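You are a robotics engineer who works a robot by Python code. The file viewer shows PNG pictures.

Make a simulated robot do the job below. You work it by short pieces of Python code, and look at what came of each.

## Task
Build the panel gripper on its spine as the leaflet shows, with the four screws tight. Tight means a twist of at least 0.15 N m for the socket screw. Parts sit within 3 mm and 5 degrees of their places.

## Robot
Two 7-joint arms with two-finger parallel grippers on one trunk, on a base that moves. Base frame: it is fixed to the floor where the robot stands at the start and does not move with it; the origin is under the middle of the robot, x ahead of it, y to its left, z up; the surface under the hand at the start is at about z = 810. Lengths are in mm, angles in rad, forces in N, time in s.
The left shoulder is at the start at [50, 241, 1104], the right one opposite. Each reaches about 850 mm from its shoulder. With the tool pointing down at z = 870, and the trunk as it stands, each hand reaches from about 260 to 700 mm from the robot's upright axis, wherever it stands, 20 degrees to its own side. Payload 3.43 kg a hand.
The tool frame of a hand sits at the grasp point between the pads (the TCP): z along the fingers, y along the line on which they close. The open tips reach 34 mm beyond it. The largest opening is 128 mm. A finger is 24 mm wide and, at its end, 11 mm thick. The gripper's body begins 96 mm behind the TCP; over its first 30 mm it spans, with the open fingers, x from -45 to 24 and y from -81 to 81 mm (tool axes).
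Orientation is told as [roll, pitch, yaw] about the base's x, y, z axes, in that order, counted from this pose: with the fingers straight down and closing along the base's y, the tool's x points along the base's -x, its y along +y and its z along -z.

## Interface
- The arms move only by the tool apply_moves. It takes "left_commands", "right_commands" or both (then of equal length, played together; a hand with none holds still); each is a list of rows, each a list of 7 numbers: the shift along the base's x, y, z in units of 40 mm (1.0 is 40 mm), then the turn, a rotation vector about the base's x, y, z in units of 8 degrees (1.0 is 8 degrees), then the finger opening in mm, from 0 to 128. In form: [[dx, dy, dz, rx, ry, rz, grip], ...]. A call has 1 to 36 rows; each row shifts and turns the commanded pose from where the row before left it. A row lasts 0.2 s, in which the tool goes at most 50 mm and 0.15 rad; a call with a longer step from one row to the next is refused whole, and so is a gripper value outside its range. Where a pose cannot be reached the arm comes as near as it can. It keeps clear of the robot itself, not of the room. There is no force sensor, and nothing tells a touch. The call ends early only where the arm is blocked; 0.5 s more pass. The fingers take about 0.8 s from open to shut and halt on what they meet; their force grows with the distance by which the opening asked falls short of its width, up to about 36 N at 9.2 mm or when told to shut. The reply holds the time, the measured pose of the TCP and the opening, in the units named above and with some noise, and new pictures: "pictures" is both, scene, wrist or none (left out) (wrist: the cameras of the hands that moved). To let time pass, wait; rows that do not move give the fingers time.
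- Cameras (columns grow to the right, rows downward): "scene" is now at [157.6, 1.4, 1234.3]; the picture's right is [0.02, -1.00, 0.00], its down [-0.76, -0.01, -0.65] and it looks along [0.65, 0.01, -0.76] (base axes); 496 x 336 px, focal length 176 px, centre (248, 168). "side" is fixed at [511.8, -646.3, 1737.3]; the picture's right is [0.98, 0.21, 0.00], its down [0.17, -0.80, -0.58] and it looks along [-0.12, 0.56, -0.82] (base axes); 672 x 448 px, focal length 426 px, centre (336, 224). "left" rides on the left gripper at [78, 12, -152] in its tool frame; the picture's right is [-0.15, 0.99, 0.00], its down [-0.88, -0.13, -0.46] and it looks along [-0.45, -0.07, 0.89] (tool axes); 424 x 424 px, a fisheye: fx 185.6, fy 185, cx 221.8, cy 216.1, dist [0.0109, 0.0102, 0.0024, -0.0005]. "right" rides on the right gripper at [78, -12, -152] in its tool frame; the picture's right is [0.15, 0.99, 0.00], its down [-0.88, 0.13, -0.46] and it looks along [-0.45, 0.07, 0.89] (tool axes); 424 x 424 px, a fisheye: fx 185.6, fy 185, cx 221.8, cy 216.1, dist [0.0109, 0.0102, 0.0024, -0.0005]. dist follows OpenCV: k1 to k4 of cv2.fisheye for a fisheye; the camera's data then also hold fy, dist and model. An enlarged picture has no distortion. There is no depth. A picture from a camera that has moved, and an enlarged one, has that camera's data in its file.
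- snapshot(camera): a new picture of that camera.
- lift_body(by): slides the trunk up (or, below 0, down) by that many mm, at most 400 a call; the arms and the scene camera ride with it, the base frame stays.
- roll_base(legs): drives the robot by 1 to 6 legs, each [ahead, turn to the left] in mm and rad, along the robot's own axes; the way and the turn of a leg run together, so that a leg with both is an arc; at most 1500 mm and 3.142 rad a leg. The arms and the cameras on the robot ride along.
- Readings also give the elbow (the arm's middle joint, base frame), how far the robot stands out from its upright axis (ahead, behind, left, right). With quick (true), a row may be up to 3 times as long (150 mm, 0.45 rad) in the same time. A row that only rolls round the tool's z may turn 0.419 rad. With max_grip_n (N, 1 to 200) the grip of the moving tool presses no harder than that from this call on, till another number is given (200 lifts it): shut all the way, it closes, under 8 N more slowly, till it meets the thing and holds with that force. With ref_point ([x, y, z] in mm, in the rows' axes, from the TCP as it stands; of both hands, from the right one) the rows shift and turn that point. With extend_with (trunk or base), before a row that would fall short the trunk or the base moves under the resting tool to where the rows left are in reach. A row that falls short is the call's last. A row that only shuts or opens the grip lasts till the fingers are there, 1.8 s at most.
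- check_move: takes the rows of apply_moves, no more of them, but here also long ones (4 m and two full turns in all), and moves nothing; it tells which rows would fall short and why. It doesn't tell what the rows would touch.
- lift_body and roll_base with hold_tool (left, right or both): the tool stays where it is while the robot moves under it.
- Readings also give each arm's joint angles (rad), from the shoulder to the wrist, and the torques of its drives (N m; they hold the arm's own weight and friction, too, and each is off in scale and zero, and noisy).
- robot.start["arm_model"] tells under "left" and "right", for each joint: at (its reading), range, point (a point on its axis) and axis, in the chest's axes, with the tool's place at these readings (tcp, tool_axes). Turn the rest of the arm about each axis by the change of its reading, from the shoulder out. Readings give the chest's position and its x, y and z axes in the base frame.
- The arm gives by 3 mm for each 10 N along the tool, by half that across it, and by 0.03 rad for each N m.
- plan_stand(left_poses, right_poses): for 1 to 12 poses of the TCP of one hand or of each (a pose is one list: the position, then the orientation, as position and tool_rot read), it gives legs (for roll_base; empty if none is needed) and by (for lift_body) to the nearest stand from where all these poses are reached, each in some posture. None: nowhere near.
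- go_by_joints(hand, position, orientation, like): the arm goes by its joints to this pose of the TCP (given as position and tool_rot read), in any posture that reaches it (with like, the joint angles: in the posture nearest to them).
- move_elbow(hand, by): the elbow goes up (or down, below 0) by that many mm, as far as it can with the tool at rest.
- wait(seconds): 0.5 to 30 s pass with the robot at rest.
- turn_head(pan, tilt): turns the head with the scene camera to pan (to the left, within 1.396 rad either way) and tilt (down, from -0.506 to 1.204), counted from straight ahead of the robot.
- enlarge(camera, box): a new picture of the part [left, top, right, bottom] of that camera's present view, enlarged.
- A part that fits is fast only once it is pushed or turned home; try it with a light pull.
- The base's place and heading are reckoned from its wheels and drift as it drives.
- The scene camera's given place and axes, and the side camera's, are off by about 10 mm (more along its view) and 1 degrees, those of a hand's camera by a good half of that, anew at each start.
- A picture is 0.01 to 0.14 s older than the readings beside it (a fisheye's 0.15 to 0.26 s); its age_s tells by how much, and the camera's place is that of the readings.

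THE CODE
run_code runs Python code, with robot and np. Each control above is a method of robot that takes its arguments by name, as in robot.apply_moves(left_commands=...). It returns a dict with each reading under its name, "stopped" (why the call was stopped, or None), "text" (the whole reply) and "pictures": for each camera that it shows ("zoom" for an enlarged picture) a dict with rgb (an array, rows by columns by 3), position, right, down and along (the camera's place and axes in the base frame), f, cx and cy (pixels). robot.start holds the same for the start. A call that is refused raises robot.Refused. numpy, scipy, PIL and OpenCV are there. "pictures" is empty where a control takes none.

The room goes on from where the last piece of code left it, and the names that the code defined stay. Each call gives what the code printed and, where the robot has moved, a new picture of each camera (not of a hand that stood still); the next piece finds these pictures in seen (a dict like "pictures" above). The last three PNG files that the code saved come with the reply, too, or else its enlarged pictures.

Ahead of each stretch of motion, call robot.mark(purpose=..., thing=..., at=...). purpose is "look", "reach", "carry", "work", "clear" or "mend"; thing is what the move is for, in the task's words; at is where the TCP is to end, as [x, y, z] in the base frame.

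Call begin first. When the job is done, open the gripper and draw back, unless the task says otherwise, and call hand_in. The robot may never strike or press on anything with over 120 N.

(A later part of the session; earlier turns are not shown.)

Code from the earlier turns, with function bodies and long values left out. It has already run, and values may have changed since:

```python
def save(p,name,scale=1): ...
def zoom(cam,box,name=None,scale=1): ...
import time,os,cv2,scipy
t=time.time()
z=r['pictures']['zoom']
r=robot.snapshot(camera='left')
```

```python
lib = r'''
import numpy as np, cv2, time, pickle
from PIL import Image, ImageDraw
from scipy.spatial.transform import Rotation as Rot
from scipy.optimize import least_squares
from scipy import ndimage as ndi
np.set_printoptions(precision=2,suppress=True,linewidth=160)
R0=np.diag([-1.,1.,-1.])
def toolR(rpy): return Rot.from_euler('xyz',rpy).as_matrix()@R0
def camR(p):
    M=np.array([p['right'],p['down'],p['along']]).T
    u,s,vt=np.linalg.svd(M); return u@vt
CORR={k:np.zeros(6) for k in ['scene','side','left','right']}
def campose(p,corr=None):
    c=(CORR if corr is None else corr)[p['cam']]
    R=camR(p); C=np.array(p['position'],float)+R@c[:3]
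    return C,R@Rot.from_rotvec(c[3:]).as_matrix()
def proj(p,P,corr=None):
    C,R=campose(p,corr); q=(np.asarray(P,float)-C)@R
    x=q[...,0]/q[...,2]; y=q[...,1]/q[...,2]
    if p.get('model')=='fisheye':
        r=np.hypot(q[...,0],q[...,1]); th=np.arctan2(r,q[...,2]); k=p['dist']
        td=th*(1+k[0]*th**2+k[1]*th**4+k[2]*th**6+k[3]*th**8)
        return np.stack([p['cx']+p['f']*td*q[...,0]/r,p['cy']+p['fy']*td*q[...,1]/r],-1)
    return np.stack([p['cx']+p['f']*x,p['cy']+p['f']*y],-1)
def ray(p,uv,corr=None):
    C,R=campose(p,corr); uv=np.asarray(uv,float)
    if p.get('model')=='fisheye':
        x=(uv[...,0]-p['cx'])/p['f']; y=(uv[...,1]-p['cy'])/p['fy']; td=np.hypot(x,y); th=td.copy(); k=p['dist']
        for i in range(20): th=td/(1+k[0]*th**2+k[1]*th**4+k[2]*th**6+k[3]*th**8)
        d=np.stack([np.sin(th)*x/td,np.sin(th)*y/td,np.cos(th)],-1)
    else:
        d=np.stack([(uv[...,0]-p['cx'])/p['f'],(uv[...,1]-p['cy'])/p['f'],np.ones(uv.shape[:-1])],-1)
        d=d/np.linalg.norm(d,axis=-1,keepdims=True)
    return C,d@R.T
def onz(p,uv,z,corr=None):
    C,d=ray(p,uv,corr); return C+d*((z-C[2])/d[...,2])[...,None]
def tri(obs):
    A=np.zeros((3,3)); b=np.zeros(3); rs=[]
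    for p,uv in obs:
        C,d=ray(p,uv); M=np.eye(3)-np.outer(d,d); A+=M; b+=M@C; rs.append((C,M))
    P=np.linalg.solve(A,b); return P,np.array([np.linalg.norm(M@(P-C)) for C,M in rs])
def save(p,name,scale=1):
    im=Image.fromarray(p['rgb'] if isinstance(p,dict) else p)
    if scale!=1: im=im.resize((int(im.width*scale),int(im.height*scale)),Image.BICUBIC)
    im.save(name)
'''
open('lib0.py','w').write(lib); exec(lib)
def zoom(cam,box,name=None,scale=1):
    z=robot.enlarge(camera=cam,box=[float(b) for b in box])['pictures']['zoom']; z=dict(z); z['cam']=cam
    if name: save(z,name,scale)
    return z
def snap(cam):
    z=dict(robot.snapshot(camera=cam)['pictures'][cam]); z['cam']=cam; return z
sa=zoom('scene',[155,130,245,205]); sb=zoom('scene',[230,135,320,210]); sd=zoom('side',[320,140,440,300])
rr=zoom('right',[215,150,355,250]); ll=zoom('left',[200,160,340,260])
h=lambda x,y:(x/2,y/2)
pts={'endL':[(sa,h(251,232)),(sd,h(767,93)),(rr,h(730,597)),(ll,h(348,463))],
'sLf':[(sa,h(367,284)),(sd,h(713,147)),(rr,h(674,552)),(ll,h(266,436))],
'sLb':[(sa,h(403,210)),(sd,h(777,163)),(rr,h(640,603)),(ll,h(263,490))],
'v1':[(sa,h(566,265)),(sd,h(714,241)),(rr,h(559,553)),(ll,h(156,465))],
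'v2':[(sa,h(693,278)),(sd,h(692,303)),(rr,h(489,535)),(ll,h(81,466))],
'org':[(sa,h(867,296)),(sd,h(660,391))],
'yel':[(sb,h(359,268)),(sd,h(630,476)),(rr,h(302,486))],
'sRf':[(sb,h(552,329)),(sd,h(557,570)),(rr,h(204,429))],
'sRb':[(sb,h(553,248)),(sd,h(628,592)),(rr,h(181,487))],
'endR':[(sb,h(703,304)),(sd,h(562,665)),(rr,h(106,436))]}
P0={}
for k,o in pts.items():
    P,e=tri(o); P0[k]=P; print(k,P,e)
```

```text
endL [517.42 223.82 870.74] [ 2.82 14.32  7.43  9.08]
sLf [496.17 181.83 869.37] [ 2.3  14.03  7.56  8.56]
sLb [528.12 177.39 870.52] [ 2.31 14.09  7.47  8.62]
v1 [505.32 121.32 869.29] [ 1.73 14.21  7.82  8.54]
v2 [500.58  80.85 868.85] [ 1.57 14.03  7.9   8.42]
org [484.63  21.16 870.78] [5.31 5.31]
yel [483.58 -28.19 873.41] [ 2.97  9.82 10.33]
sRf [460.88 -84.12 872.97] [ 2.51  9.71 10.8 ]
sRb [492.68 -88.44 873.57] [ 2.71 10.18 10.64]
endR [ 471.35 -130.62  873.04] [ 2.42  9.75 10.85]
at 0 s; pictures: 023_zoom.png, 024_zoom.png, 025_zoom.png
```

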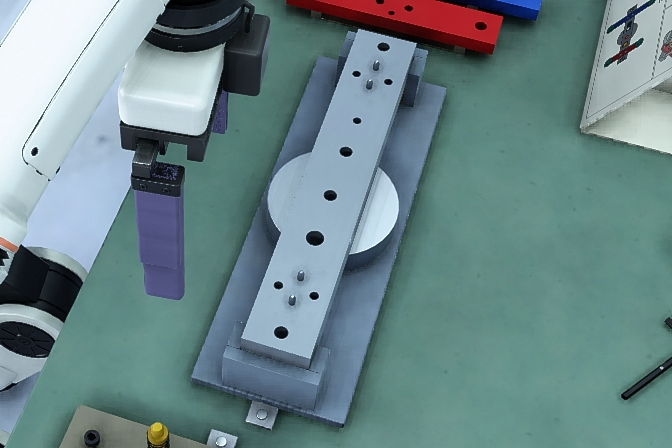

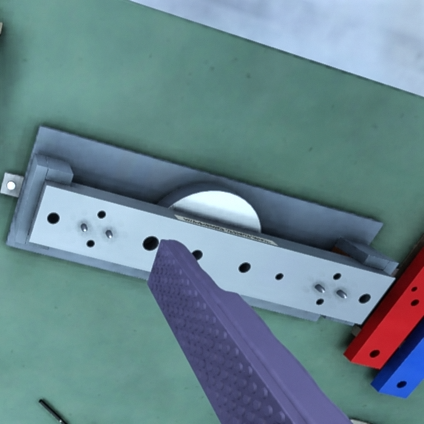

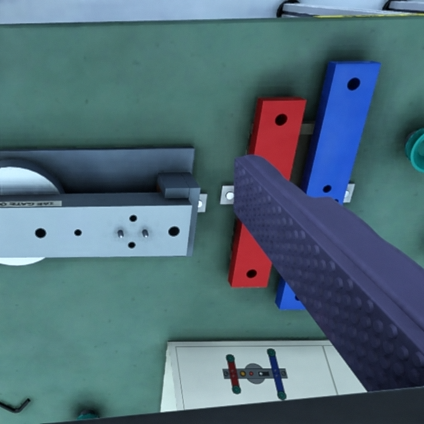

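```python
lib1=r'''
def sample(p,uv):
    im=p['rgb'].astype(np.float32)
    x=(uv[...,0]-0.5).astype(np.float32); y=(uv[...,1]-0.5).astype(np.float32)
    return cv2.remap(im,x,y,cv2.INTER_LINEAR,borderMode=cv2.BORDER_REPLICATE)
def fitc(xy,r0=None,w=0.15):
    c=xy.mean(0); r=np.linalg.norm(xy-c,axis=1).mean()
    if r0 is None:
        s=least_squares(lambda a:np.linalg.norm(xy-a[:2],axis=1)-a[2],[*c,r],loss='cauchy',f_scale=w); return s.x[:2],s.x[2],s.fun
    s=least_squares(lambda a:np.linalg.norm(xy-a[:2],axis=1)-r0,c,loss='cauchy',f_scale=w); return s.x,r0,s.fun
def hole(p,P,r,search=3.0,sign=1,fixr=False,ang=None,col=False):
    """circle in the plane z=P[2]; sign=1: dark inside"""
    P=np.array(P,float)
    if search>0:
        s=0.2; g=np.arange(-(r*1.5+search+1),r*1.5+search+1+s/2,s); X,Y=np.meshgrid(g,g)
        I=sample(p,proj(p,P+np.stack([X,Y,0*X],-1))).max(-1)
        n=int(r*1.5/s); gg=np.arange(-n,n+1)*s; RR=np.hypot(*np.meshgrid(gg,gg))
        a=((RR<r*0.9)&(RR>r*0.3))*1.; b=((RR>r*1.1)&(RR<r*1.45))*1.
        K=(b/b.sum()-a/a.sum())*sign
        S=cv2.filter2D(I,-1,K.astype(np.float32)); S[np.hypot(X,Y)>search]=-1e9
        i,j=np.unravel_index(S.argmax(),S.shape); P=P+[X[i,j],Y[i,j],0]
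    th=np.linspace(0,2*np.pi,72,endpoint=False) if ang is None else np.radians(np.linspace(ang[0],ang[1],60))
    rr=r
    for it,wd in enumerate([min(1.8,r*0.4),min(1.1,r*0.3)]):
        t=np.arange(rr-wd,rr+wd,0.04)
        Q=P+np.stack([np.cos(th)[:,None]*t,np.sin(th)[:,None]*t,0*th[:,None]*t],-1)
        I=sample(p,proj(p,Q))
        if col: G=np.linalg.norm(ndi.gaussian_filter1d(I,4,axis=1,order=1,mode='nearest'),axis=-1)
        else: G=ndi.gaussian_filter1d(I.max(-1),4,axis=1,order=1,mode='nearest')*sign
        k=G.argmax(1); gm=G.max(1)
        W=np.clip(G-0.5*gm[:,None],0,None)*(abs(t[None]-t[k][:,None])<0.6); te=(W*t).sum(1)/(W.sum(1)+1e-9)
        ok=(gm>0.25*np.median(gm))&(k>1)&(k<len(t)-2)
        if ok.sum()<10: return None
        xy=P[:2]+np.stack([np.cos(th)*te,np.sin(th)*te],-1)[ok]
        c,rr,res=fitc(xy,r if fixr else None); P[:2]=c
    return dict(P=P,r=rr,rms=float(np.median(abs(res))*1.48),n=int((abs(res)<0.3).sum()),uv=proj(p,P),con=float(np.median(gm)))
def meta(p): return {k:v for k,v in p.items() if k!='rgb'}
def draw(p,circles=(),points=(),lines=(),scale=2,name=None,color=(255,0,255)):
    im=Image.fromarray(p['rgb']).resize((int(p['rgb'].shape[1]*scale),int(p['rgb'].shape[0]*scale)),Image.BICUBIC); d=ImageDraw.Draw(im)
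    th=np.linspace(0,2*np.pi,40)
    for P,r in circles:
        uv=proj(p,np.array(P)+np.stack([r*np.cos(th),r*np.sin(th),0*th],-1))*scale
        for u in uv: d.ellipse([u[0]-.8,u[1]-.8,u[0]+.8,u[1]+.8],fill=color)
    for P in points:
        u=proj(p,P)*scale; d.line([u[0]-6,u[1],u[0]+6,u[1]],fill=color); d.line([u[0],u[1]-6,u[0],u[1]+6],fill=color)
    for A,B in lines:
        uv=proj(p,np.linspace(A,B,12))*scale; d.line([tuple(u) for u in uv],fill=color)
    if name: im.save(name)
    return im
def tile(ims,name,cols=2):
    ims=[Image.fromarray(i['rgb']) if isinstance(i,dict) else i for i in ims]
    w=max(i.width for i in ims); h=max(i.height for i in ims); rows=(len(ims)+cols-1)//cols
    T=Image.new('RGB',(w*min(cols,len(ims)),h*rows))
    for k,i in enumerate(ims): T.paste(i,((k%cols)*w,(k//cols)*h))
    T.save(name)
'''
open('lib1.py','w').write(lib1); exec(lib1)
SIZE={'scene':(496,336),'side':(672,448),'left':(424,424),'right':(424,424)}
FULL={}
def refresh(*cams):
    for c in cams: FULL[c]=snap(c)
def zat(cam,P,mag=6.0):
    u=proj(FULL[cam],P); W,H=SIZE[cam]; w=W/mag/2; hh=H/mag/2
    u=np.clip(u,[w,hh],[W-w,H-hh])
    return zoom(cam,[u[0]-w,u[1]-hh,u[0]+w,u[1]+hh])
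refresh('scene','side','left','right')
OBS=[]
for k,o in pts.items():
    for p,uv in o: OBS.append((k,meta(p),np.array(uv)))
def BA0(OBS,P0,cams=('scene','side','left','right')):
    names=sorted(P0); idx={n:i for i,n in enumerate(names)}
    sig={'scene':[7,7,12,.012,.012,.012],'side':[7,7,12,.012,.012,.012],'left':[3,3,5,.007,.007,.007],'right':[3,3,5,.007,.007,.007]}
    def un(x): return {c:x[6*i:6*i+6]*sig[c] for i,c in enumerate(cams)},x[24:].reshape(-1,3)
    def f(x):
        corr,P=un(x); r=[x[:24]]
        for k,p,uv in OBS: r.append((proj(p,P[idx[k]],corr)-uv)/0.7)
        return np.concatenate(r)
    s=least_squares(f,np.r_[np.zeros(24),np.array([P0[n] for n in names]).ravel()])
    corr,P=un(s.x); return corr,{n:P[i] for n,i in idx.items()},s
corr,P1,s=BA0(OBS,P0)
CORR.update(corr)
for c in corr: print(c,corr[c][:3],np.degrees(corr[c][3:]))
for k in P1: print(k,P1[k])
print(np.std(s.fun[24:]))
tile([zoom('left',[70,70,354,354]),zoom('right',[70,70,354,354])],'a.png')
```

```text
scene [-4.23 -4.73 10.67] [0.18 0.06 0.03]
side [ 4.79 -1.26 -4.8 ] [ 0.19  0.76 -0.4 ]
left [-0.89 -0.27 -1.15] [ 0.04 -0.14 -0.22]
right [ 0.03 -1.56 -0.07] [0.16 0.06 0.22]
endL [525.3  228.3  868.24]
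endR [ 481.   -125.24  868.25]
org [500.2   28.79 868.23]
sLb [535.88 181.49 868.33]
sLf [503.35 185.48 867.84]
sRb [502.97 -82.57 868.37]
sRf [470.46 -78.44 868.39]
v1 [512.26 124.56 868.08]
v2 [507.24  83.82 868.03]
yel [493.87 -21.79 868.38]
0.19873589673715863
at 0 s; pictures: a.png
```

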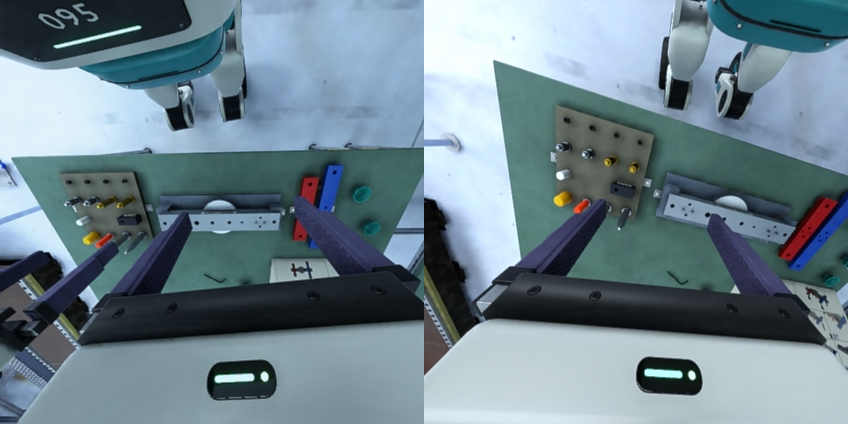

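```python
s_bar=zoom('scene',[55,115,175,220]); d_bar=zoom('side',[350,80,490,175]); s_tr=zoom('scene',[315,135,455,260]); d_tr=zoom('side',[240,275,400,430])
s_k=zoom('scene',[215,92,285,135]); d_k=zoom('side',[465,205,555,295])
pp={'bF':[(s_bar,h(345,546)),(d_bar,h(162,359))],'bB':[(s_bar,h(675,136)),(d_bar,h(930,541))],
'bsF':[(s_bar,h(515,335)),(d_bar,h(492,437))],'bsB':[(s_bar,h(554,286)),(d_bar,h(587,460))],
'bdL':[(s_bar,h(510,307)),(d_bar,h(548,423))],'bdR':[(s_bar,h(561,313)),(d_bar,h(530,474))],
'rF':[(s_bar,h(547,492)),(d_bar,h(207,513))],'rB':[(s_bar,h(758,190)),(d_bar,h(783,654))],
'rsF':[(s_bar,h(647,349)),(d_bar,h(443,570))],'rsB':[(s_bar,h(682,299)),(d_bar,h(540,594))],
'rdL':[(s_bar,h(639,321)),(d_bar,h(500,555))],'rdR':[(s_bar,h(690,327)),(d_bar,h(481,609))],
'cup1':[(s_bar,h(237,381)),(d_bar,h(438,205))],'cup2':[(s_bar,h(291,178)),(d_bar,h(840,152))],'cup3':[(s_bar,h(424,68)),(d_bar,h(1113,226))],
'cup4':[(s_k,h(204,214)),(d_k,h(771,190))],
'sc1':[(s_tr,h(299,498)),(d_tr,h(515,120))],'sc2':[(s_tr,h(444,516)),(d_tr,h(456,253))],'sc3':[(s_tr,h(592,535)),(d_tr,h(393,396))],'sc4':[(s_tr,h(744,554)),(d_tr,h(327,549))],
'g1':[(s_tr,h(326,308)),(d_tr,h(650,100))],'g2':[(s_tr,h(475,325)),(d_tr,h(594,241))],'w1':[(s_tr,h(591,367)),(d_tr,h(537,412))],'w2':[(s_tr,h(740,384)),(d_tr,h(470,572))],
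'pin1':[(s_tr,h(295,22)),(d_tr,h(1016,169))],'pin2':[(s_tr,h(424,34)),(d_tr,h(969,322))],
'orgT':[(s_tr,h(505,106)),(d_tr,h(911,525))],'yelT':[(s_tr,h(598,151)),(d_tr,h(856,717))],'whtT':[(s_tr,h(648,268)),(d_tr,h(661,652))],
'vacH':[(s_tr,h(335,240)),(d_tr,h(793,283))],
'vc1':[(s_tr,h(231,209)),(d_tr,h(865,181))],'vc2':[(s_tr,h(361,222)),(d_tr,h(820,331))],'vc3':[(s_tr,h(374,265)),(d_tr,h(747,311))],'vc4':[(s_tr,h(230,251)),(d_tr,h(799,164))],
't1':[(s_tr,h(229,558)),(d_tr,h(491,56))],'t2':[(s_tr,h(833,638)),(d_tr,h(235,617))],'t3':[(s_tr,h(153,137)),(d_tr,h(1069,240))],
'rivT':[(s_tr,h(155,320)),(d_tr,h(782,130))],
'key1':[(s_k,h(486,395)),(d_k,h(553,490))],'key2':[(s_k,h(794,473)),(d_k,h(402,765))]}
for k,o in pp.items():
    P,e=tri(o); P1[k]=P; print(k,P,e)
```

```text
bF [406.36 428.3  817.04] [0.56 0.56]
bB [669.3  393.48 821.23] [1.05 1.05]
bsF [521.75 413.04 818.86] [0.08 0.08]
bsB [554.35 409.4  818.77] [0.42 0.42]
bdL [539.5  424.04 819.21] [0.29 0.29]
bdR [536.31 397.57 818.97] [0.04 0.04]
rF [433.46 355.68 818.04] [0.37 0.37]
rB [625.81 331.19 820.09] [0.87 0.87]
rsF [513.48 345.17 819.37] [0.03 0.03]
rsB [545.89 341.17 819.51] [0.26 0.26]
rdL [530.98 356.28 819.57] [0.19 0.19]
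rdR [527.84 330.23 819.19] [0.14 0.14]
cup1 [489.02 524.63 822.07] [0.07 0.07]
cup2 [625.96 582.91 825.29] [0.83 0.83]
cup3 [722.65 562.28 827.07] [1.56 1.56]
cup4 [875.35  95.07 829.91] [2.49 2.49]
sc1 [ 339.96 -230.33  820.25] [0.23 0.23]
sc2 [ 332.47 -290.79  820.4 ] [0.08 0.08]
sc3 [ 325.   -351.26  819.97] [0.37 0.37]
sc4 [ 317.88 -411.62  819.8 ] [0.39 0.39]
g1 [ 400.16 -238.18  880.05] [0.03 0.03]
g2 [ 392.75 -298.84  880.07] [0.35 0.35]
w1 [ 385.48 -358.66  858.41] [0.22 0.22]
w2 [ 377.5  -418.85  858.69] [0.18 0.18]
pin1 [ 541.36 -256.97  922.74] [0.5 0.5]
pin2 [ 533.55 -317.44  922.64] [0.22 0.22]
orgT [ 526.01 -377.65  881.3 ] [0.05 0.05]
yelT [ 518.63 -437.99  856.05] [0.28 0.28]
whtT [ 448.03 -428.73  847.27] [0.19 0.19]
vacH [ 466.4  -284.27  842.86] [0.04 0.04]
vc1 [ 485.81 -237.18  843.27] [0.08 0.08]
vc2 [ 479.31 -301.67  843.03] [1.15 1.15]
vc3 [ 451.48 -298.51  841.96] [0.06 0.06]
vc4 [ 460.14 -231.96  838.41] [1.84 1.84]
t1 [ 319.01 -197.81  806.01] [0.96 0.96]
t2 [ 289.01 -439.03  806.45] [0.11 0.11]
t3 [ 570.02 -229.1   808.76] [0.32 0.32]
rivT [ 445.98 -201.27  797.96] [0.25 0.25]
key1 [827.3    8.25 798.72] [2.13 2.13]
key2 [789.24 -82.23 798.31] [2. 2.]
at 0 s; pictures: 035_zoom.png, 036_zoom.png, 037_zoom.png
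```

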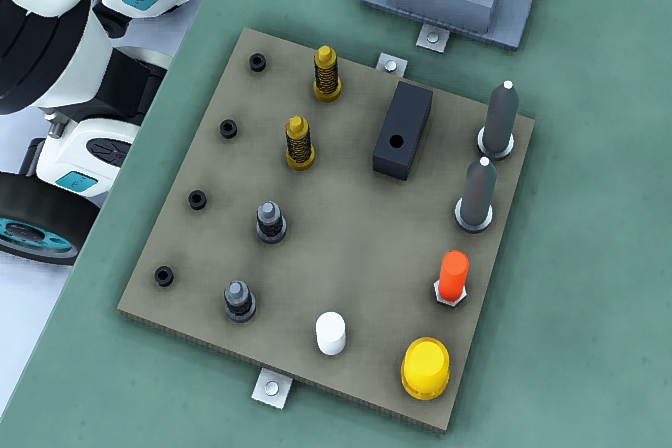

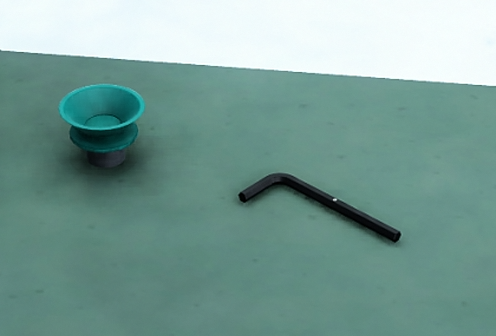

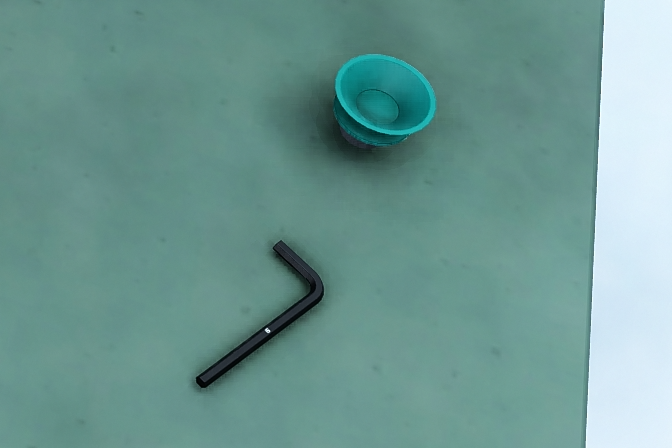

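```python
from scipy.sparse import lil_matrix
SIG={'scene':np.array([7,7,12,.012,.012,.012]),'side':np.array([7,7,12,.012,.012,.012]),'left':np.array([3,3,5,.007,.007,.007]),'right':np.array([3,3,5,.007,.007,.007])}
CAMS=('scene','side','left','right')
LEVEL={'spine':['endL','endR','org','sLb','sLf','sRb','sRf','v1','v2','yel'],'bars':['bF','bB','bsF','bsB','bdL','bdR','rF','rB','rsF','rsB','rdL','rdR'],
       'scr':['sc1','sc2','sc3','sc4'],'cups':['cup1','cup2','cup3','cup4'],'g':['g1','g2'],'w':['w1','w2'],'pin':['pin1','pin2']}
def BA1(OBS,P0):
    names=sorted({o[0] for o in OBS}); idx={n:i for i,n in enumerate(names)}
    def un(x): return {c:x[6*i:6*i+6]*SIG[c] for i,c in enumerate(CAMS)},x[24:].reshape(-1,3)
    groups={}
    for k,p,uv,sg in OBS: groups.setdefault(id(p),[p,[],[],[]]); g=groups[id(p)]; g[1].append(idx[k]); g[2].append(uv); g[3].append(sg)
    def f(x):
        corr,P=un(x); r=[x[:24]]
        for p,ii,uv,sg in groups.values(): r.append(((proj(p,P[ii],corr)-np.array(uv))/np.array(sg)[:,None]).ravel())
        for g in LEVEL.values():
            ii=[idx[n] for n in g if n in idx]
            if len(ii)>1: r.append((P[ii,2]-P[ii,2].mean())/0.1)
        return np.concatenate(r)
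    s=least_squares(f,np.r_[np.concatenate([CORR[c]/SIG[c] for c in CAMS]),np.array([P0[n] for n in names]).ravel()],loss='soft_l1',f_scale=2)
    corr,P=un(s.x); return corr,{n:P[i] for n,i in idx.items()},s
O=[]
for k,o in list(pts.items())+list(pp.items()):
    if k in('vc2','vc4','key1','key2','t1'): continue
    for p,uv in o: O.append((k,p,np.array(uv),0.5 if not k.startswith('cup') else 1.0))
corr,P2,s=BA1(O,P1); CORR.update(corr)
for c in corr: print(c,corr[c][:3],np.degrees(corr[c][3:]))
for k in P2: print(k,P2[k])
print(np.std(s.fun[24:]))
RAD={'endL':6,'endR':6,'org':6,'v2':6,'v1':4,'yel':8,'sLb':4,'sLf':4,'sRb':4,'sRf':4,'bF':6,'bB':6,'rF':6,'rB':6,'bsF':4.5,'bsB':4.5,'rsF':4.5,'rsB':4.5,'bdL':3.4,'bdR':3.4,'rdL':3.4,'rdR':3.4,'vacH':4.5}
def cover(cam,names,P,mag=6.0,margin=25):
    """enlarged pictures that cover the named points"""
    out=[]; left=list(names); W,H=SIZE[cam]
    while left:
        uv={n:proj(FULL[cam],P[n]) for n in left}
        left=[n for n in left if 5<uv[n][0]<W-5 and 5<uv[n][1]<H-5]
        if not left: break
        left.sort(key=lambda n:uv[n][0] if cam!='side' else uv[n][1]); grp=[left[0]]
        for n in left[1:]:
            a=np.array([uv[m] for m in grp+[n]]); e=a.max(0)-a.min(0)
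            if e[0]<W/mag*0.72 and e[1]<H/mag*0.72: grp.append(n)
        a=np.array([uv[m] for m in grp]); u=(a.max(0)+a.min(0))/2; w=W/mag/2; hh=H/mag/2; u=np.clip(u,[w,hh],[W-w,H-hh])
        out.append((zoom(cam,[u[0]-w,u[1]-hh,u[0]+w,u[1]+hh]),grp)); left=[n for n in left if n not in grp]
    return out
COV={c:cover(c,list(RAD),P2) for c in CAMS}
DET=[]
for c in CAMS:
    for z,grp in COV[c]:
        for n in grp:
            d=hole(z,P2[n],RAD[n])
            if d: print(c,n,d['P']-P2[n],round(d['r'],2),round(d['rms'],2),d['n'],round(d['con'],2)); DET.append((n,z,d))
save(COV['left'][0][0],'a.png')
```

```text
scene [ -4.89 -10.92  10.88] [-0.72  0.15  0.14]
side [ 6.42 -2.74 -8.37] [ 0.07  0.6  -0.31]
left [-1.04 -0.71 -0.53] [ 0.13 -0.17 -0.28]
right [-0.04 -2.22  0.46] [0.26 0.04 0.26]
bB [668.72 393.73 817.72]
bF [405.16 427.   817.71]
bdL [538.48 423.56 817.71]
bdR [535.26 397.   817.71]
bsB [553.19 408.41 817.7 ]
bsF [520.68 412.44 817.71]
cup1 [487.62 521.89 823.04]
cup2 [625.11 582.13 823.04]
cup3 [722.29 562.47 823.04]
cup4 [876.24  95.75 823.04]
endL [524.5  227.95 866.91]
endR [ 480.07 -125.54  866.9 ]
g1 [ 399.21 -238.96  879.29]
g2 [ 391.76 -299.89  879.29]
org [499.33  28.63 866.91]
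orgT [ 525.34 -378.74  878.84]
pin1 [ 540.82 -257.41  920.47]
pin2 [ 533.06 -318.09  920.47]
rB [624.88 330.8  817.7 ]
rF [432.33 355.17 817.71]
rdL [530.03 356.25 817.72]
rdR [526.8  329.94 817.71]
rivT [ 444.65 -202.02  795.95]
rsB [544.9  340.99 817.71]
rsF [512.5  345.13 817.72]
sLb [535.05 181.17 866.91]
sLf [502.43 185.07 866.91]
sRb [502.06 -82.8  866.9 ]
sRf [469.66 -78.65 866.92]
sc1 [ 338.45 -231.41  819.29]
sc2 [ 330.87 -292.14  819.29]
sc3 [ 323.33 -352.85  819.28]
sc4 [ 316.1  -413.5   819.28]
t2 [ 286.87 -441.21  806.23]
t3 [ 569.14 -229.73  805.4 ]
v1 [511.37 124.27 866.91]
v2 [506.33  83.55 866.9 ]
vacH [ 465.32 -285.2   840.97]
vc1 [ 484.82 -237.88  841.26]
vc3 [ 450.33 -299.55  840.18]
w1 [ 384.25 -360.05  857.62]
w2 [ 376.16 -420.53  857.63]
whtT [ 446.88 -430.35  845.55]
yel [493.05 -21.95 866.91]
yelT [ 517.89 -439.48  853.59]
0.3388012271415145
scene bF [-0.48 -0.36  0.  ] 6.41 0.07 72 7.37
scene bdL [-0.18 -0.19  0.  ] 3.42 0.11 71 6.37
scene bsF [-0.32 -0.32  0.  ] 4.71 0.12 70 6.29
scene rF [-0.46 -0.21  0.  ] 6.44 0.08 71 6.61
scene bdR [-0.28 -0.19  0.  ] 3.47 0.11 71 6.35
scene rdL [-0.18 -0.14  0.  ] 3.45 0.09 71 5.65
scene rsF [-0.43 -0.22  0.  ] 4.78 0.09 71 6.29
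scene rsB [-0.37 -0.09  0.  ] 4.8 0.15 70 5.93
scene rdR [-0.21 -0.27  0.  ] 3.49 0.1 70 6.67
scene bsB [-0.28 -0.37  0.  ] 4.76 0.17 70 5.74
scene bB [-0.21 -0.14  0.  ] 6.39 0.17 63 4.74
scene rB [-0.27  0.1   0.  ] 6.39 0.12 68 5.16
scene endL [-0.17 -0.21  0.  ] 6.23 0.08 72 9.36
scene sLf [ 0.04 -0.09  0.  ] 4.2 0.08 72 9.79
scene sLb [-0.23 -0.21  0.  ] 4.21 0.07 72 9.37
scene v1 [-0.11 -0.19  0.  ] 4.19 0.09 72 10.01
scene v2 [-0.11 -0.11  0.  ] 6.23 0.07 72 10.57
scene org [ 0.04 -0.    0.  ] 6.22 0.11 72 10.94
scene yel [-0.08 -0.12  0.  ] 8.25 0.06 72 10.97
scene sRf [-0.27 -0.22  0.  ] 4.18 0.07 72 11.42
scene sRb [-0.23 -0.06  0.  ] 4.18 0.06 72 11.46
scene endR [-0.05  0.09  0.  ] 6.21 0.06 72 11.5
scene vacH [-0.08  0.07  0.  ] 5.42 0.09 71 3.56
side bF [ 0.18 -0.34  0.  ] 6.37 0.09 72 4.83
side bdL [ 0.17 -0.24  0.  ] 3.42 0.06 72 5.46
side bsF [ 0.17 -0.29  0.  ] 4.76 0.08 72 5.13
side bsB [ 0.06 -0.35  0.  ] 4.73 0.08 71 5.6
side bdR [ 0.14 -0.14  0.  ] 3.41 0.11 71 5.26
side rF [ 0.09 -0.07  0.  ] 6.38 0.08 71 4.51
side rdL [ 0.25 -0.06  0.  ] 3.4 0.08 72 5.14
side rsF [-0.05 -0.11  0.  ] 4.77 0.11 71 5.15
side rsB [-0.03 -0.11  0.  ] 4.74 0.11 72 5.0
side rdR [ 0.21 -0.19  0.  ] 3.43 0.1 72 4.89
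side rB [-0.01  0.01  0.  ] 6.39 0.11 72 5.21
side endL [-0.03 -0.33  0.  ] 6.2 0.06 72 7.9
side sLf [ 0.24 -0.16  0.  ] 4.16 0.08 72 8.48
side sLb [ 0.03 -0.33  0.  ] 4.18 0.07 72 7.98
side bB [ 0.06 -0.28  0.  ] 6.37 0.08 72 5.49
side v1 [ 0.16 -0.34  0.  ] 4.16 0.06 72 8.5
side v2 [ 0.09 -0.18  0.  ] 6.2 0.08 72 8.91
side org [ 0.22 -0.06  0.  ] 6.19 0.07 72 8.98
side yel [ 0.14 -0.2   0.  ] 8.23 0.07 72 9.42
side sRf [-0.01 -0.29  0.  ] 4.17 0.06 72 10.31
side sRb [-0.06 -0.19  0.  ] 4.18 0.05 72 10.39
side endR [ 0.17 -0.05  0.  ] 6.2 0.05 72 10.49
side vacH [-0.    0.19  0.  ] 5.4 0.06 72 3.74
left vacH [-0.04  2.06  0.  ] 5.23 0.08 72 1.76
left endR [0.11 1.07 0.  ] 6.06 0.07 72 4.9
left sRf [-2.96  1.17  0.  ] 3.48 0.31 28 0.07
left sRb [-3.7  -0.25  0.  ] 4.74 0.3 33 0.24
left yel [0.09 0.36 0.  ] 8.14 0.03 72 5.82
left org [0.23 0.41 0.  ] 6.14 0.05 72 5.81
left v2 [-0.11  0.08  0.  ] 6.12 0.04 72 6.73
left v1 [-0.04 -0.06  0.  ] 4.11 0.03 72 6.78
left sLb [-0.06 -0.05  0.  ] 4.09 0.04 72 6.61
left sLf [0.15 0.04 0.  ] 4.12 0.04 72 7.02
left endL [-0.04 -0.06  0.  ] 6.16 0.04 72 6.61
left rB [-0.15  0.98  0.  ] 6.27 0.1 70 3.1
left rdR [2.49 0.72 0.  ] 3.39 0.34 31 0.09
left rsB [ 2.96 -0.82  0.  ] 5.05 0.53 25 0.17
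left rsF [ 3.69 -3.59  0.  ] 4.46 0.49 30 0.28
left rdL [ 2.44 -0.84  0.  ] 3.94 0.38 32 0.21
left bB [-0.17  1.26  0.  ] 6.65 0.26 34 0.29
left bdR [-3.24  0.91  0.  ] 3.22 0.33 35 0.09
left bsB [1.93 0.05 0.  ] 4.61 0.53 33 0.07
left bsF [-0.14  0.82  0.  ] 4.68 0.08 72 3.86
left bdL [-0.51  1.35  0.  ] 2.88 0.34 44 0.27
left rF [-0.35  0.84  0.  ] 6.34 0.09 72 3.41
left bF [-0.48  1.06  0.  ] 6.35 0.08 72 3.96
right vacH [ 0.33 -0.42  0.  ] 5.33 0.06 72 2.52
right endR [0.4  0.02 0.  ] 6.17 0.03 72 7.38
right sRb [ 0.25 -0.09  0.  ] 4.13 0.02 72 7.13
right sRf [ 0.13 -0.18  0.  ] 4.14 0.03 72 7.52
right yel [ 0.36 -0.07  0.  ] 8.21 0.04 72 6.72
right org [0.36 0.17 0.  ] 6.1 0.04 48 4.67
right v2 [0.27 0.   0.  ] 6.13 0.04 72 5.18
right v1 [ 0.27 -0.14  0.  ] 4.08 0.05 72 4.91
right sLb [ 0.18 -0.25  0.  ] 4.11 0.05 72 4.33
right sLf [ 0.31 -0.11  0.  ] 4.09 0.06 72 4.76
right endL [ 0.22 -0.11  0.  ] 6.07 0.13 67 3.41
right rB [ 0.41 -0.03  0.  ] 6.11 0.19 62 2.1
right bB [ 0.46 -0.44  0.  ] 6.04 0.18 56 2.21
right rsB [ 0.1  -0.34  0.  ] 4.54 0.14 63 2.23
right rdR [ 0.27 -0.39  0.  ] 3.2 0.15 66 2.33
right rsF [ 0.05 -0.4   0.  ] 4.57 0.23 54 2.3
right rdL [ 0.36 -0.35  0.  ] 3.16 0.24 57 2.2
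right bsB [ 0.18 -0.69  0.  ] 4.46 0.23 63 2.38
right bdR [ 0.19 -0.55  0.  ] 3.02 0.25 58 2.44
right bdL [ 0.32 -0.81  0.  ] 3.17 0.26 55 2.31
right bsF [ 0.33 -0.82  0.  ] 4.47 0.25 58 2.44
right rF [ 0.11 -0.59  0.  ] 6.1 0.22 54 2.12
right bF [ 0.16 -1.14  0.  ] 6.09 0.18 61 2.42
at 0 s; pictures: a.png
```

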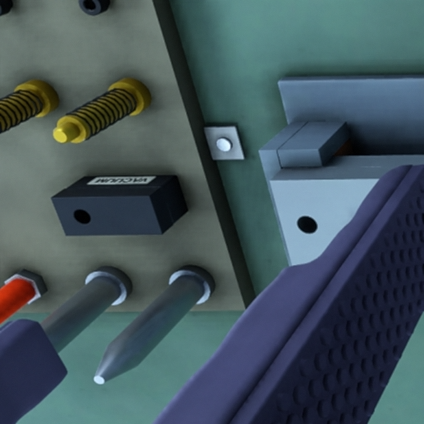

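```python
GOOD=[(n,z,d) for n,z,d in DET if d['n']>=52 and d['con']>1.5]
O=[(n,z,d['uv'],0.2) for n,z,d in GOOD]
for k,o in list(pp.items()):
    if k in('vc2','vc4','key1','key2','t1') or k in RAD: continue
    for p,uv in o: O.append((k,p,np.array(uv),0.6 if not k.startswith('cup') else 1.0))
corr,P2,s=BA1(O,P2); CORR.update(corr)
for c in corr: print(c,corr[c][:3],np.degrees(corr[c][3:]))
for k in P2: print(k,P2[k])
print(np.std(s.fun[24:]))
for n,z,d in GOOD:
    e=onz(z,d['uv'],P2[n][2])-P2[n]
    if np.linalg.norm(e)>0.2: print(z['cam'],n,e)
cov=np.linalg.inv(s.jac.T@s.jac); print(np.sqrt(np.diag(cov))[:24].reshape(4,6)*np.array([SIG[c] for c in CAMS])*[1,1,1,57,57,57]); print(np.sqrt(np.diag(cov))[24:30])
RS=robot.start
def toolpose(r,hand): return np.array(r[hand+'_position'],float),toolR(r[hand+'_tool_rot'])
ims=[]
for cam,hand,sgn in [('side','right',-1),('scene','right',1),('scene','left',-1),('side','left',-1)]:
    T,R=toolpose(RS,hand); tip=T+R@[0,sgn*69,20]
    z=zat(cam,tip,6 if cam=='side' else 3.5)
    L=[]
    for y in (64,75):
        for x in(-12,12): L.append((T+R@[x,sgn*y,34],T+R@[x,sgn*y,-10]))
        L.append((T+R@[-12,sgn*y,34],T+R@[12,sgn*y,34]))
    ims.append(draw(z,lines=L,scale=1.4 if cam=='side' else 1.9))
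tile(ims,'a.png')
```

```text
scene [ -3.67 -12.78  10.8 ] [-0.78  0.2   0.14]
side [ 6.65 -5.1  -5.48] [ 0.01  0.53 -0.28]
left [-0.61 -1.86 -0.55] [-0.07 -0.52 -0.3 ]
right [-0.93 -1.37  0.63] [0.41 0.14 0.29]
bB [666.08 388.93 821.29]
bF [404.33 422.18 821.28]
bdL [536.84 418.62 821.32]
bdR [533.59 392.35 821.32]
bsB [551.33 403.43 821.33]
bsF [519.13 407.53 821.31]
cup1 [486.23 516.23 826.71]
cup2 [622.68 575.8  826.71]
cup3 [719.13 556.22 826.71]
cup4 [872.19  93.21 826.71]
endL [522.84 224.42 870.35]
endR [ 478.95 -126.21  870.3 ]
g1 [ 398.48 -238.91  882.84]
g2 [ 391.06 -299.47  882.85]
org [498.15  26.87 870.32]
orgT [ 523.83 -377.86  882.32]
pin1 [ 539.24 -257.23  923.68]
pin2 [ 531.53 -317.53  923.68]
rB [622.52 326.8  821.31]
rF [431.29 351.01 821.31]
rdL [528.52 351.99 821.32]
rdR [525.26 325.75 821.33]
rivT [ 443.55 -202.33  799.96]
rsB [543.03 336.82 821.33]
rsF [510.83 340.89 821.35]
sLb [533.36 178.   870.29]
sLf [501.17 182.03 870.32]
sRb [500.58 -83.93 870.31]
sRf [468.4  -79.91 870.32]
sc1 [ 338.05 -231.47  823.22]
sc2 [ 330.51 -291.83  823.22]
sc3 [ 323.01 -352.19  823.21]
sc4 [ 315.81 -412.49  823.21]
t2 [ 286.74 -440.06  810.24]
t3 [ 567.28 -229.88  809.27]
v1 [509.95 121.56 870.29]
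v2 [504.89  81.24 870.32]
vacH [ 464.1  -284.82  844.79]
vc1 [ 483.51 -237.91  844.98]
vc3 [ 449.24 -299.19  843.93]
w1 [ 383.58 -359.3   861.3 ]
w2 [ 375.53 -419.43  861.31]
whtT [ 445.81 -429.22  849.27]
yel [491.82 -23.52 870.32]
yelT [ 516.42 -438.29  857.22]
0.3119994015570302
[[2.14 2.67 3.2  0.07 0.16 0.18]
 [3.57 3.6  7.53 0.06 0.14 0.2 ]
 [2.66 2.34 3.31 0.11 0.12 0.21]
 [2.43 2.2  3.22 0.06 0.12 0.21]]
[4.59 5.   5.53 3.32 5.08 5.53]
at 0 s; pictures: a.png
```

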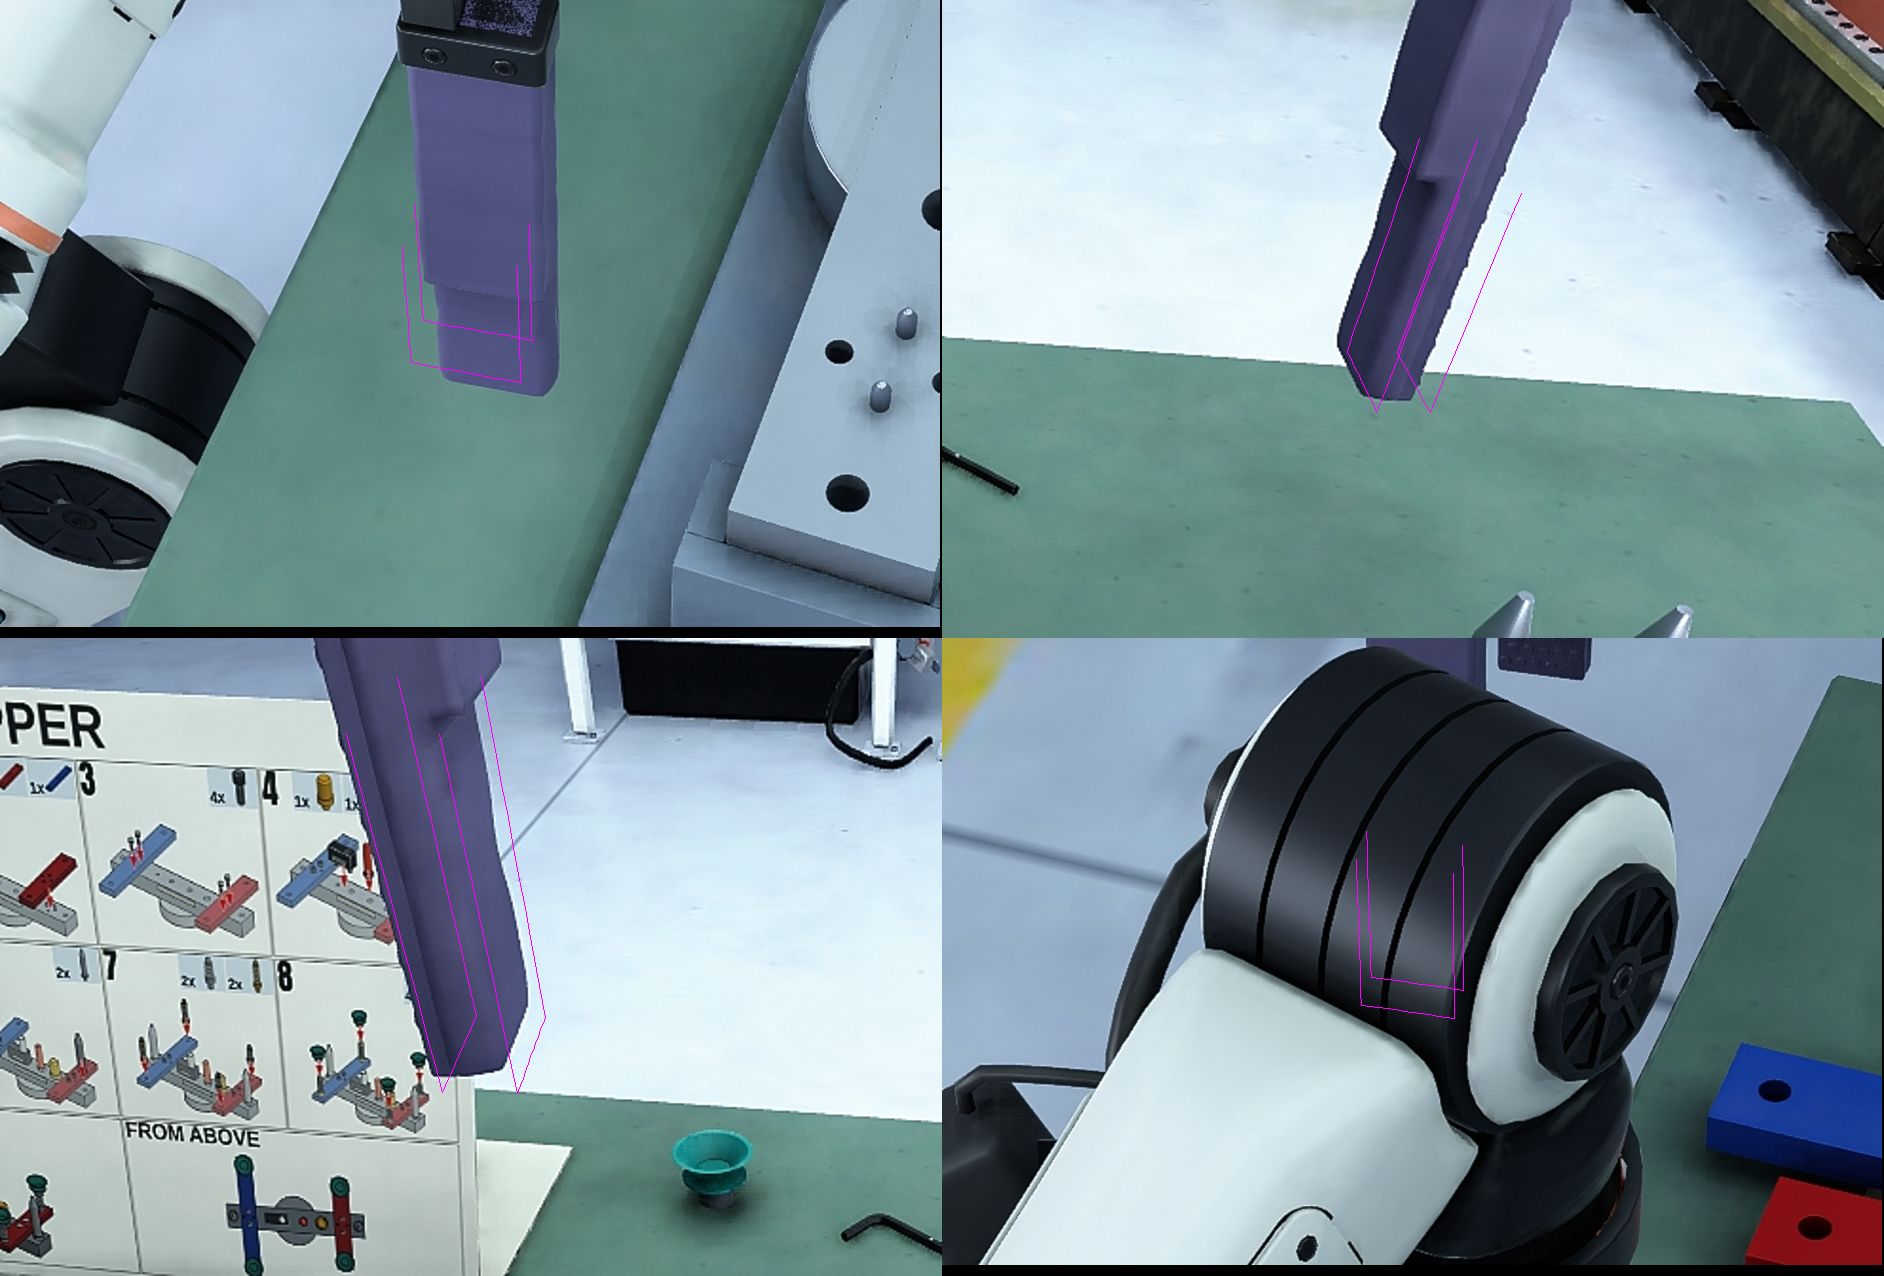

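```python
FZ={}
ims=[]
for cam in ('left','right'):
    T,R=toolpose(RS,cam)
    for sgn in(-1,1):
        z=zat(cam,T+R@[0,sgn*66,15],6); FZ[cam,cam,sgn]=z
        L=[]
        for y in (64,75):
            L.append((T+R@[12,sgn*y,34],T+R@[12,sgn*y,-10]))
        L.append((T+R@[-12,sgn*64,34],T+R@[12,sgn*64,34])); L.append((T+R@[-12,sgn*64,34],T+R@[-12,sgn*64,-10]))
        z2=dict(z); z2['rgb']=np.clip(z['rgb']*1.8,0,255).astype(np.uint8)
        ims.append(draw(z2,lines=L,scale=2))
tile(ims,'a.png')
```

```text
at 0 s; pictures: a.png
```

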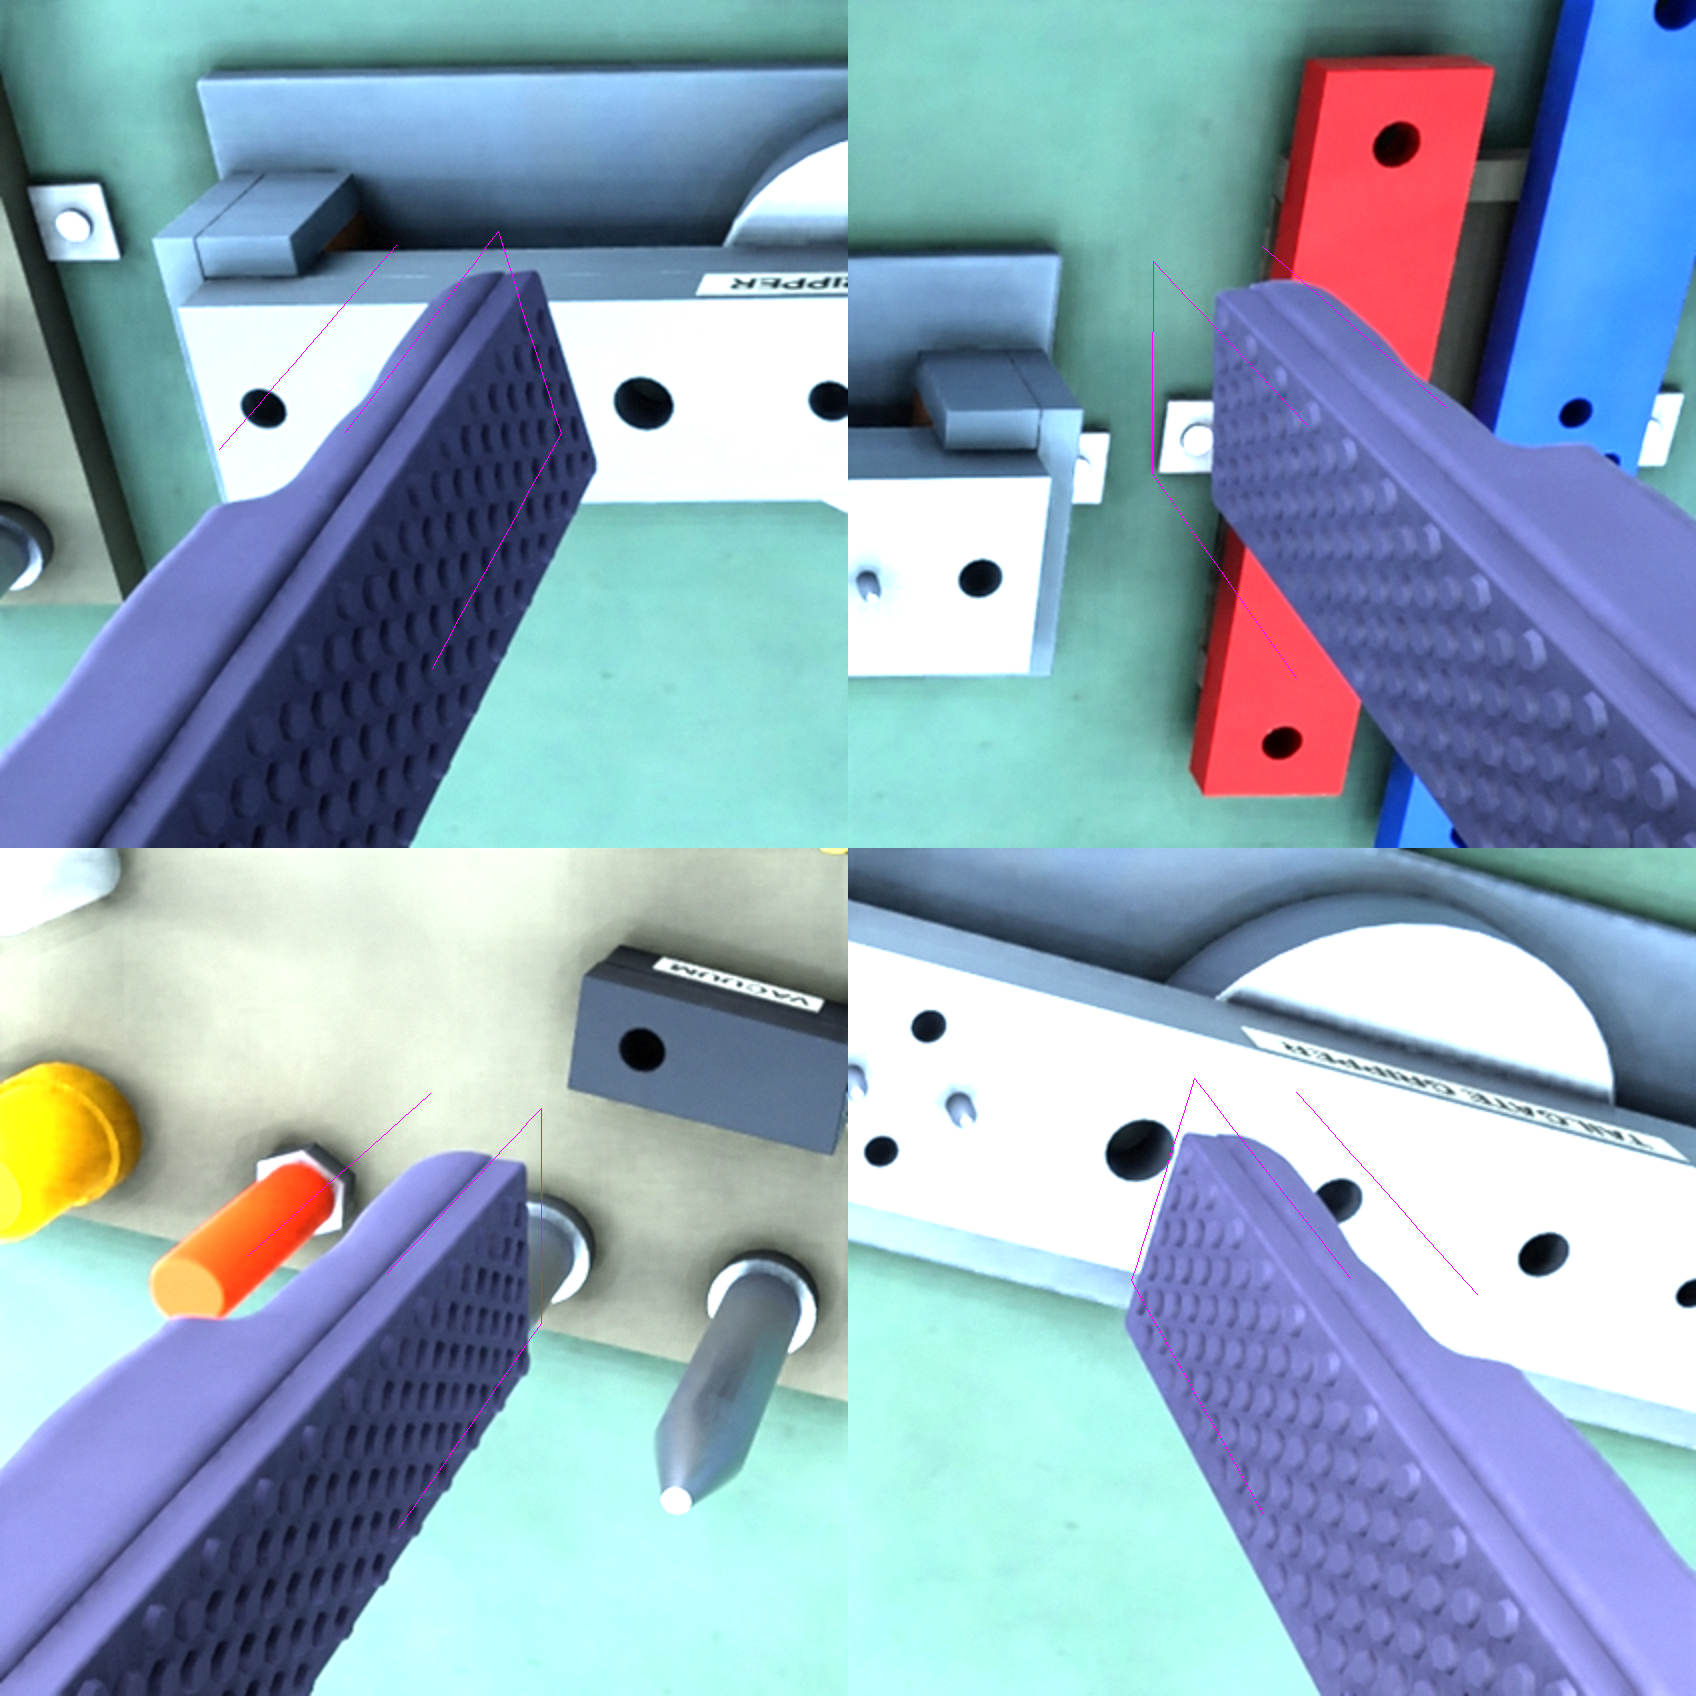

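```python
lib2=r'''
SIG={'scene':np.array([8,8,13,.014,.014,.014]),'side':np.array([8,8,13,.014,.014,.014]),'left':np.array([4.5,4.5,6,.008,.008,.008]),'right':np.array([4.5,4.5,6,.008,.008,.008])}
VS={'scene':np.array([.15,.15,.15,.0003,.0003,.0003]),'side':np.array([1e-3]*3+[1e-6]*3),'left':np.array([.4,.4,.4,.0015,.0015,.0015]),'right':np.array([.4,.4,.4,.0015,.0015,.0015])}
VC={}   # per-view corrections
def campose(p,corr=None,vc=None):
    c=(CORR if corr is None else corr)[p['cam']]
    v=(VC if vc is None else vc).get(p.get('view'))
    R=p.get('_R')
    if R is None: R=p['_R']=camR(p)
    C=np.array(p['position'],float)
    if v is not None and not p.get('notv'):
        piv=p.get('piv',C); D=Rot.from_rotvec(v[3:]).as_matrix(); C=piv+D@(C-piv)+v[:3]; R=D@R
    return C+R@c[:3],R@Rot.from_rotvec(c[3:]).as_matrix()
def projCR(p,C,R,P):
    q=(P-C)@R
    return np.stack([p['cx']+p['f']*q[...,0]/q[...,2],p['cy']+p['f']*q[...,1]/q[...,2]],-1)
'''
open('lib2.py','w').write(lib2); exec(lib2)
# tool-fixed anchors: (picture, T, R, sx, sy, width, uv, sigma)
FA=[]
def addfa(z,r,hand,sx,sy,uv,sg): 
    T,R=toolpose(r,hand); z=meta(z); z['notv']=(z['cam']==hand); FA.append((z,T,R,sx,sy,r[hand+'_width'],np.array(uv,float),sg))
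addfa(FZ['left','left',-1],RS,'left',1,-1,h(537,273),2); addfa(FZ['left','left',-1],RS,'left',-1,-1,h(598,466),1.5)
addfa(FZ['left','left',1],RS,'left',1,1,h(367,296),2); addfa(FZ['left','left',1],RS,'left',-1,1,h(364,498),1.5)
addfa(FZ['right','right',-1],RS,'right',1,-1,h(526,316),2); addfa(FZ['right','right',-1],RS,'right',-1,-1,h(528,524),1.5)
addfa(FZ['right','right',1],RS,'right',1,1,h(337,287),2); addfa(FZ['right','right',1],RS,'right',-1,1,h(277,476),1.5)
ims=[];SF={}
for cam,hand,sgn in [('scene','right',1),('scene','right',-1),('scene','left',-1),('scene','left',1),('side','right',-1),('side','left',1)]:
    T,R=toolpose(RS,hand); z=zat(cam,T+R@[0,sgn*66,30],6); SF[cam,hand,sgn]=z
    z2=dict(z); z2['rgb']=np.clip(z['rgb']*1.5,0,255).astype(np.uint8); ims.append(draw(z2,scale=2 if cam=='scene' else 1.5))
tile(ims[:4],'a.png'); tile(ims[4:],'b.png')
```

```text
at 0 s; pictures: a.png
```

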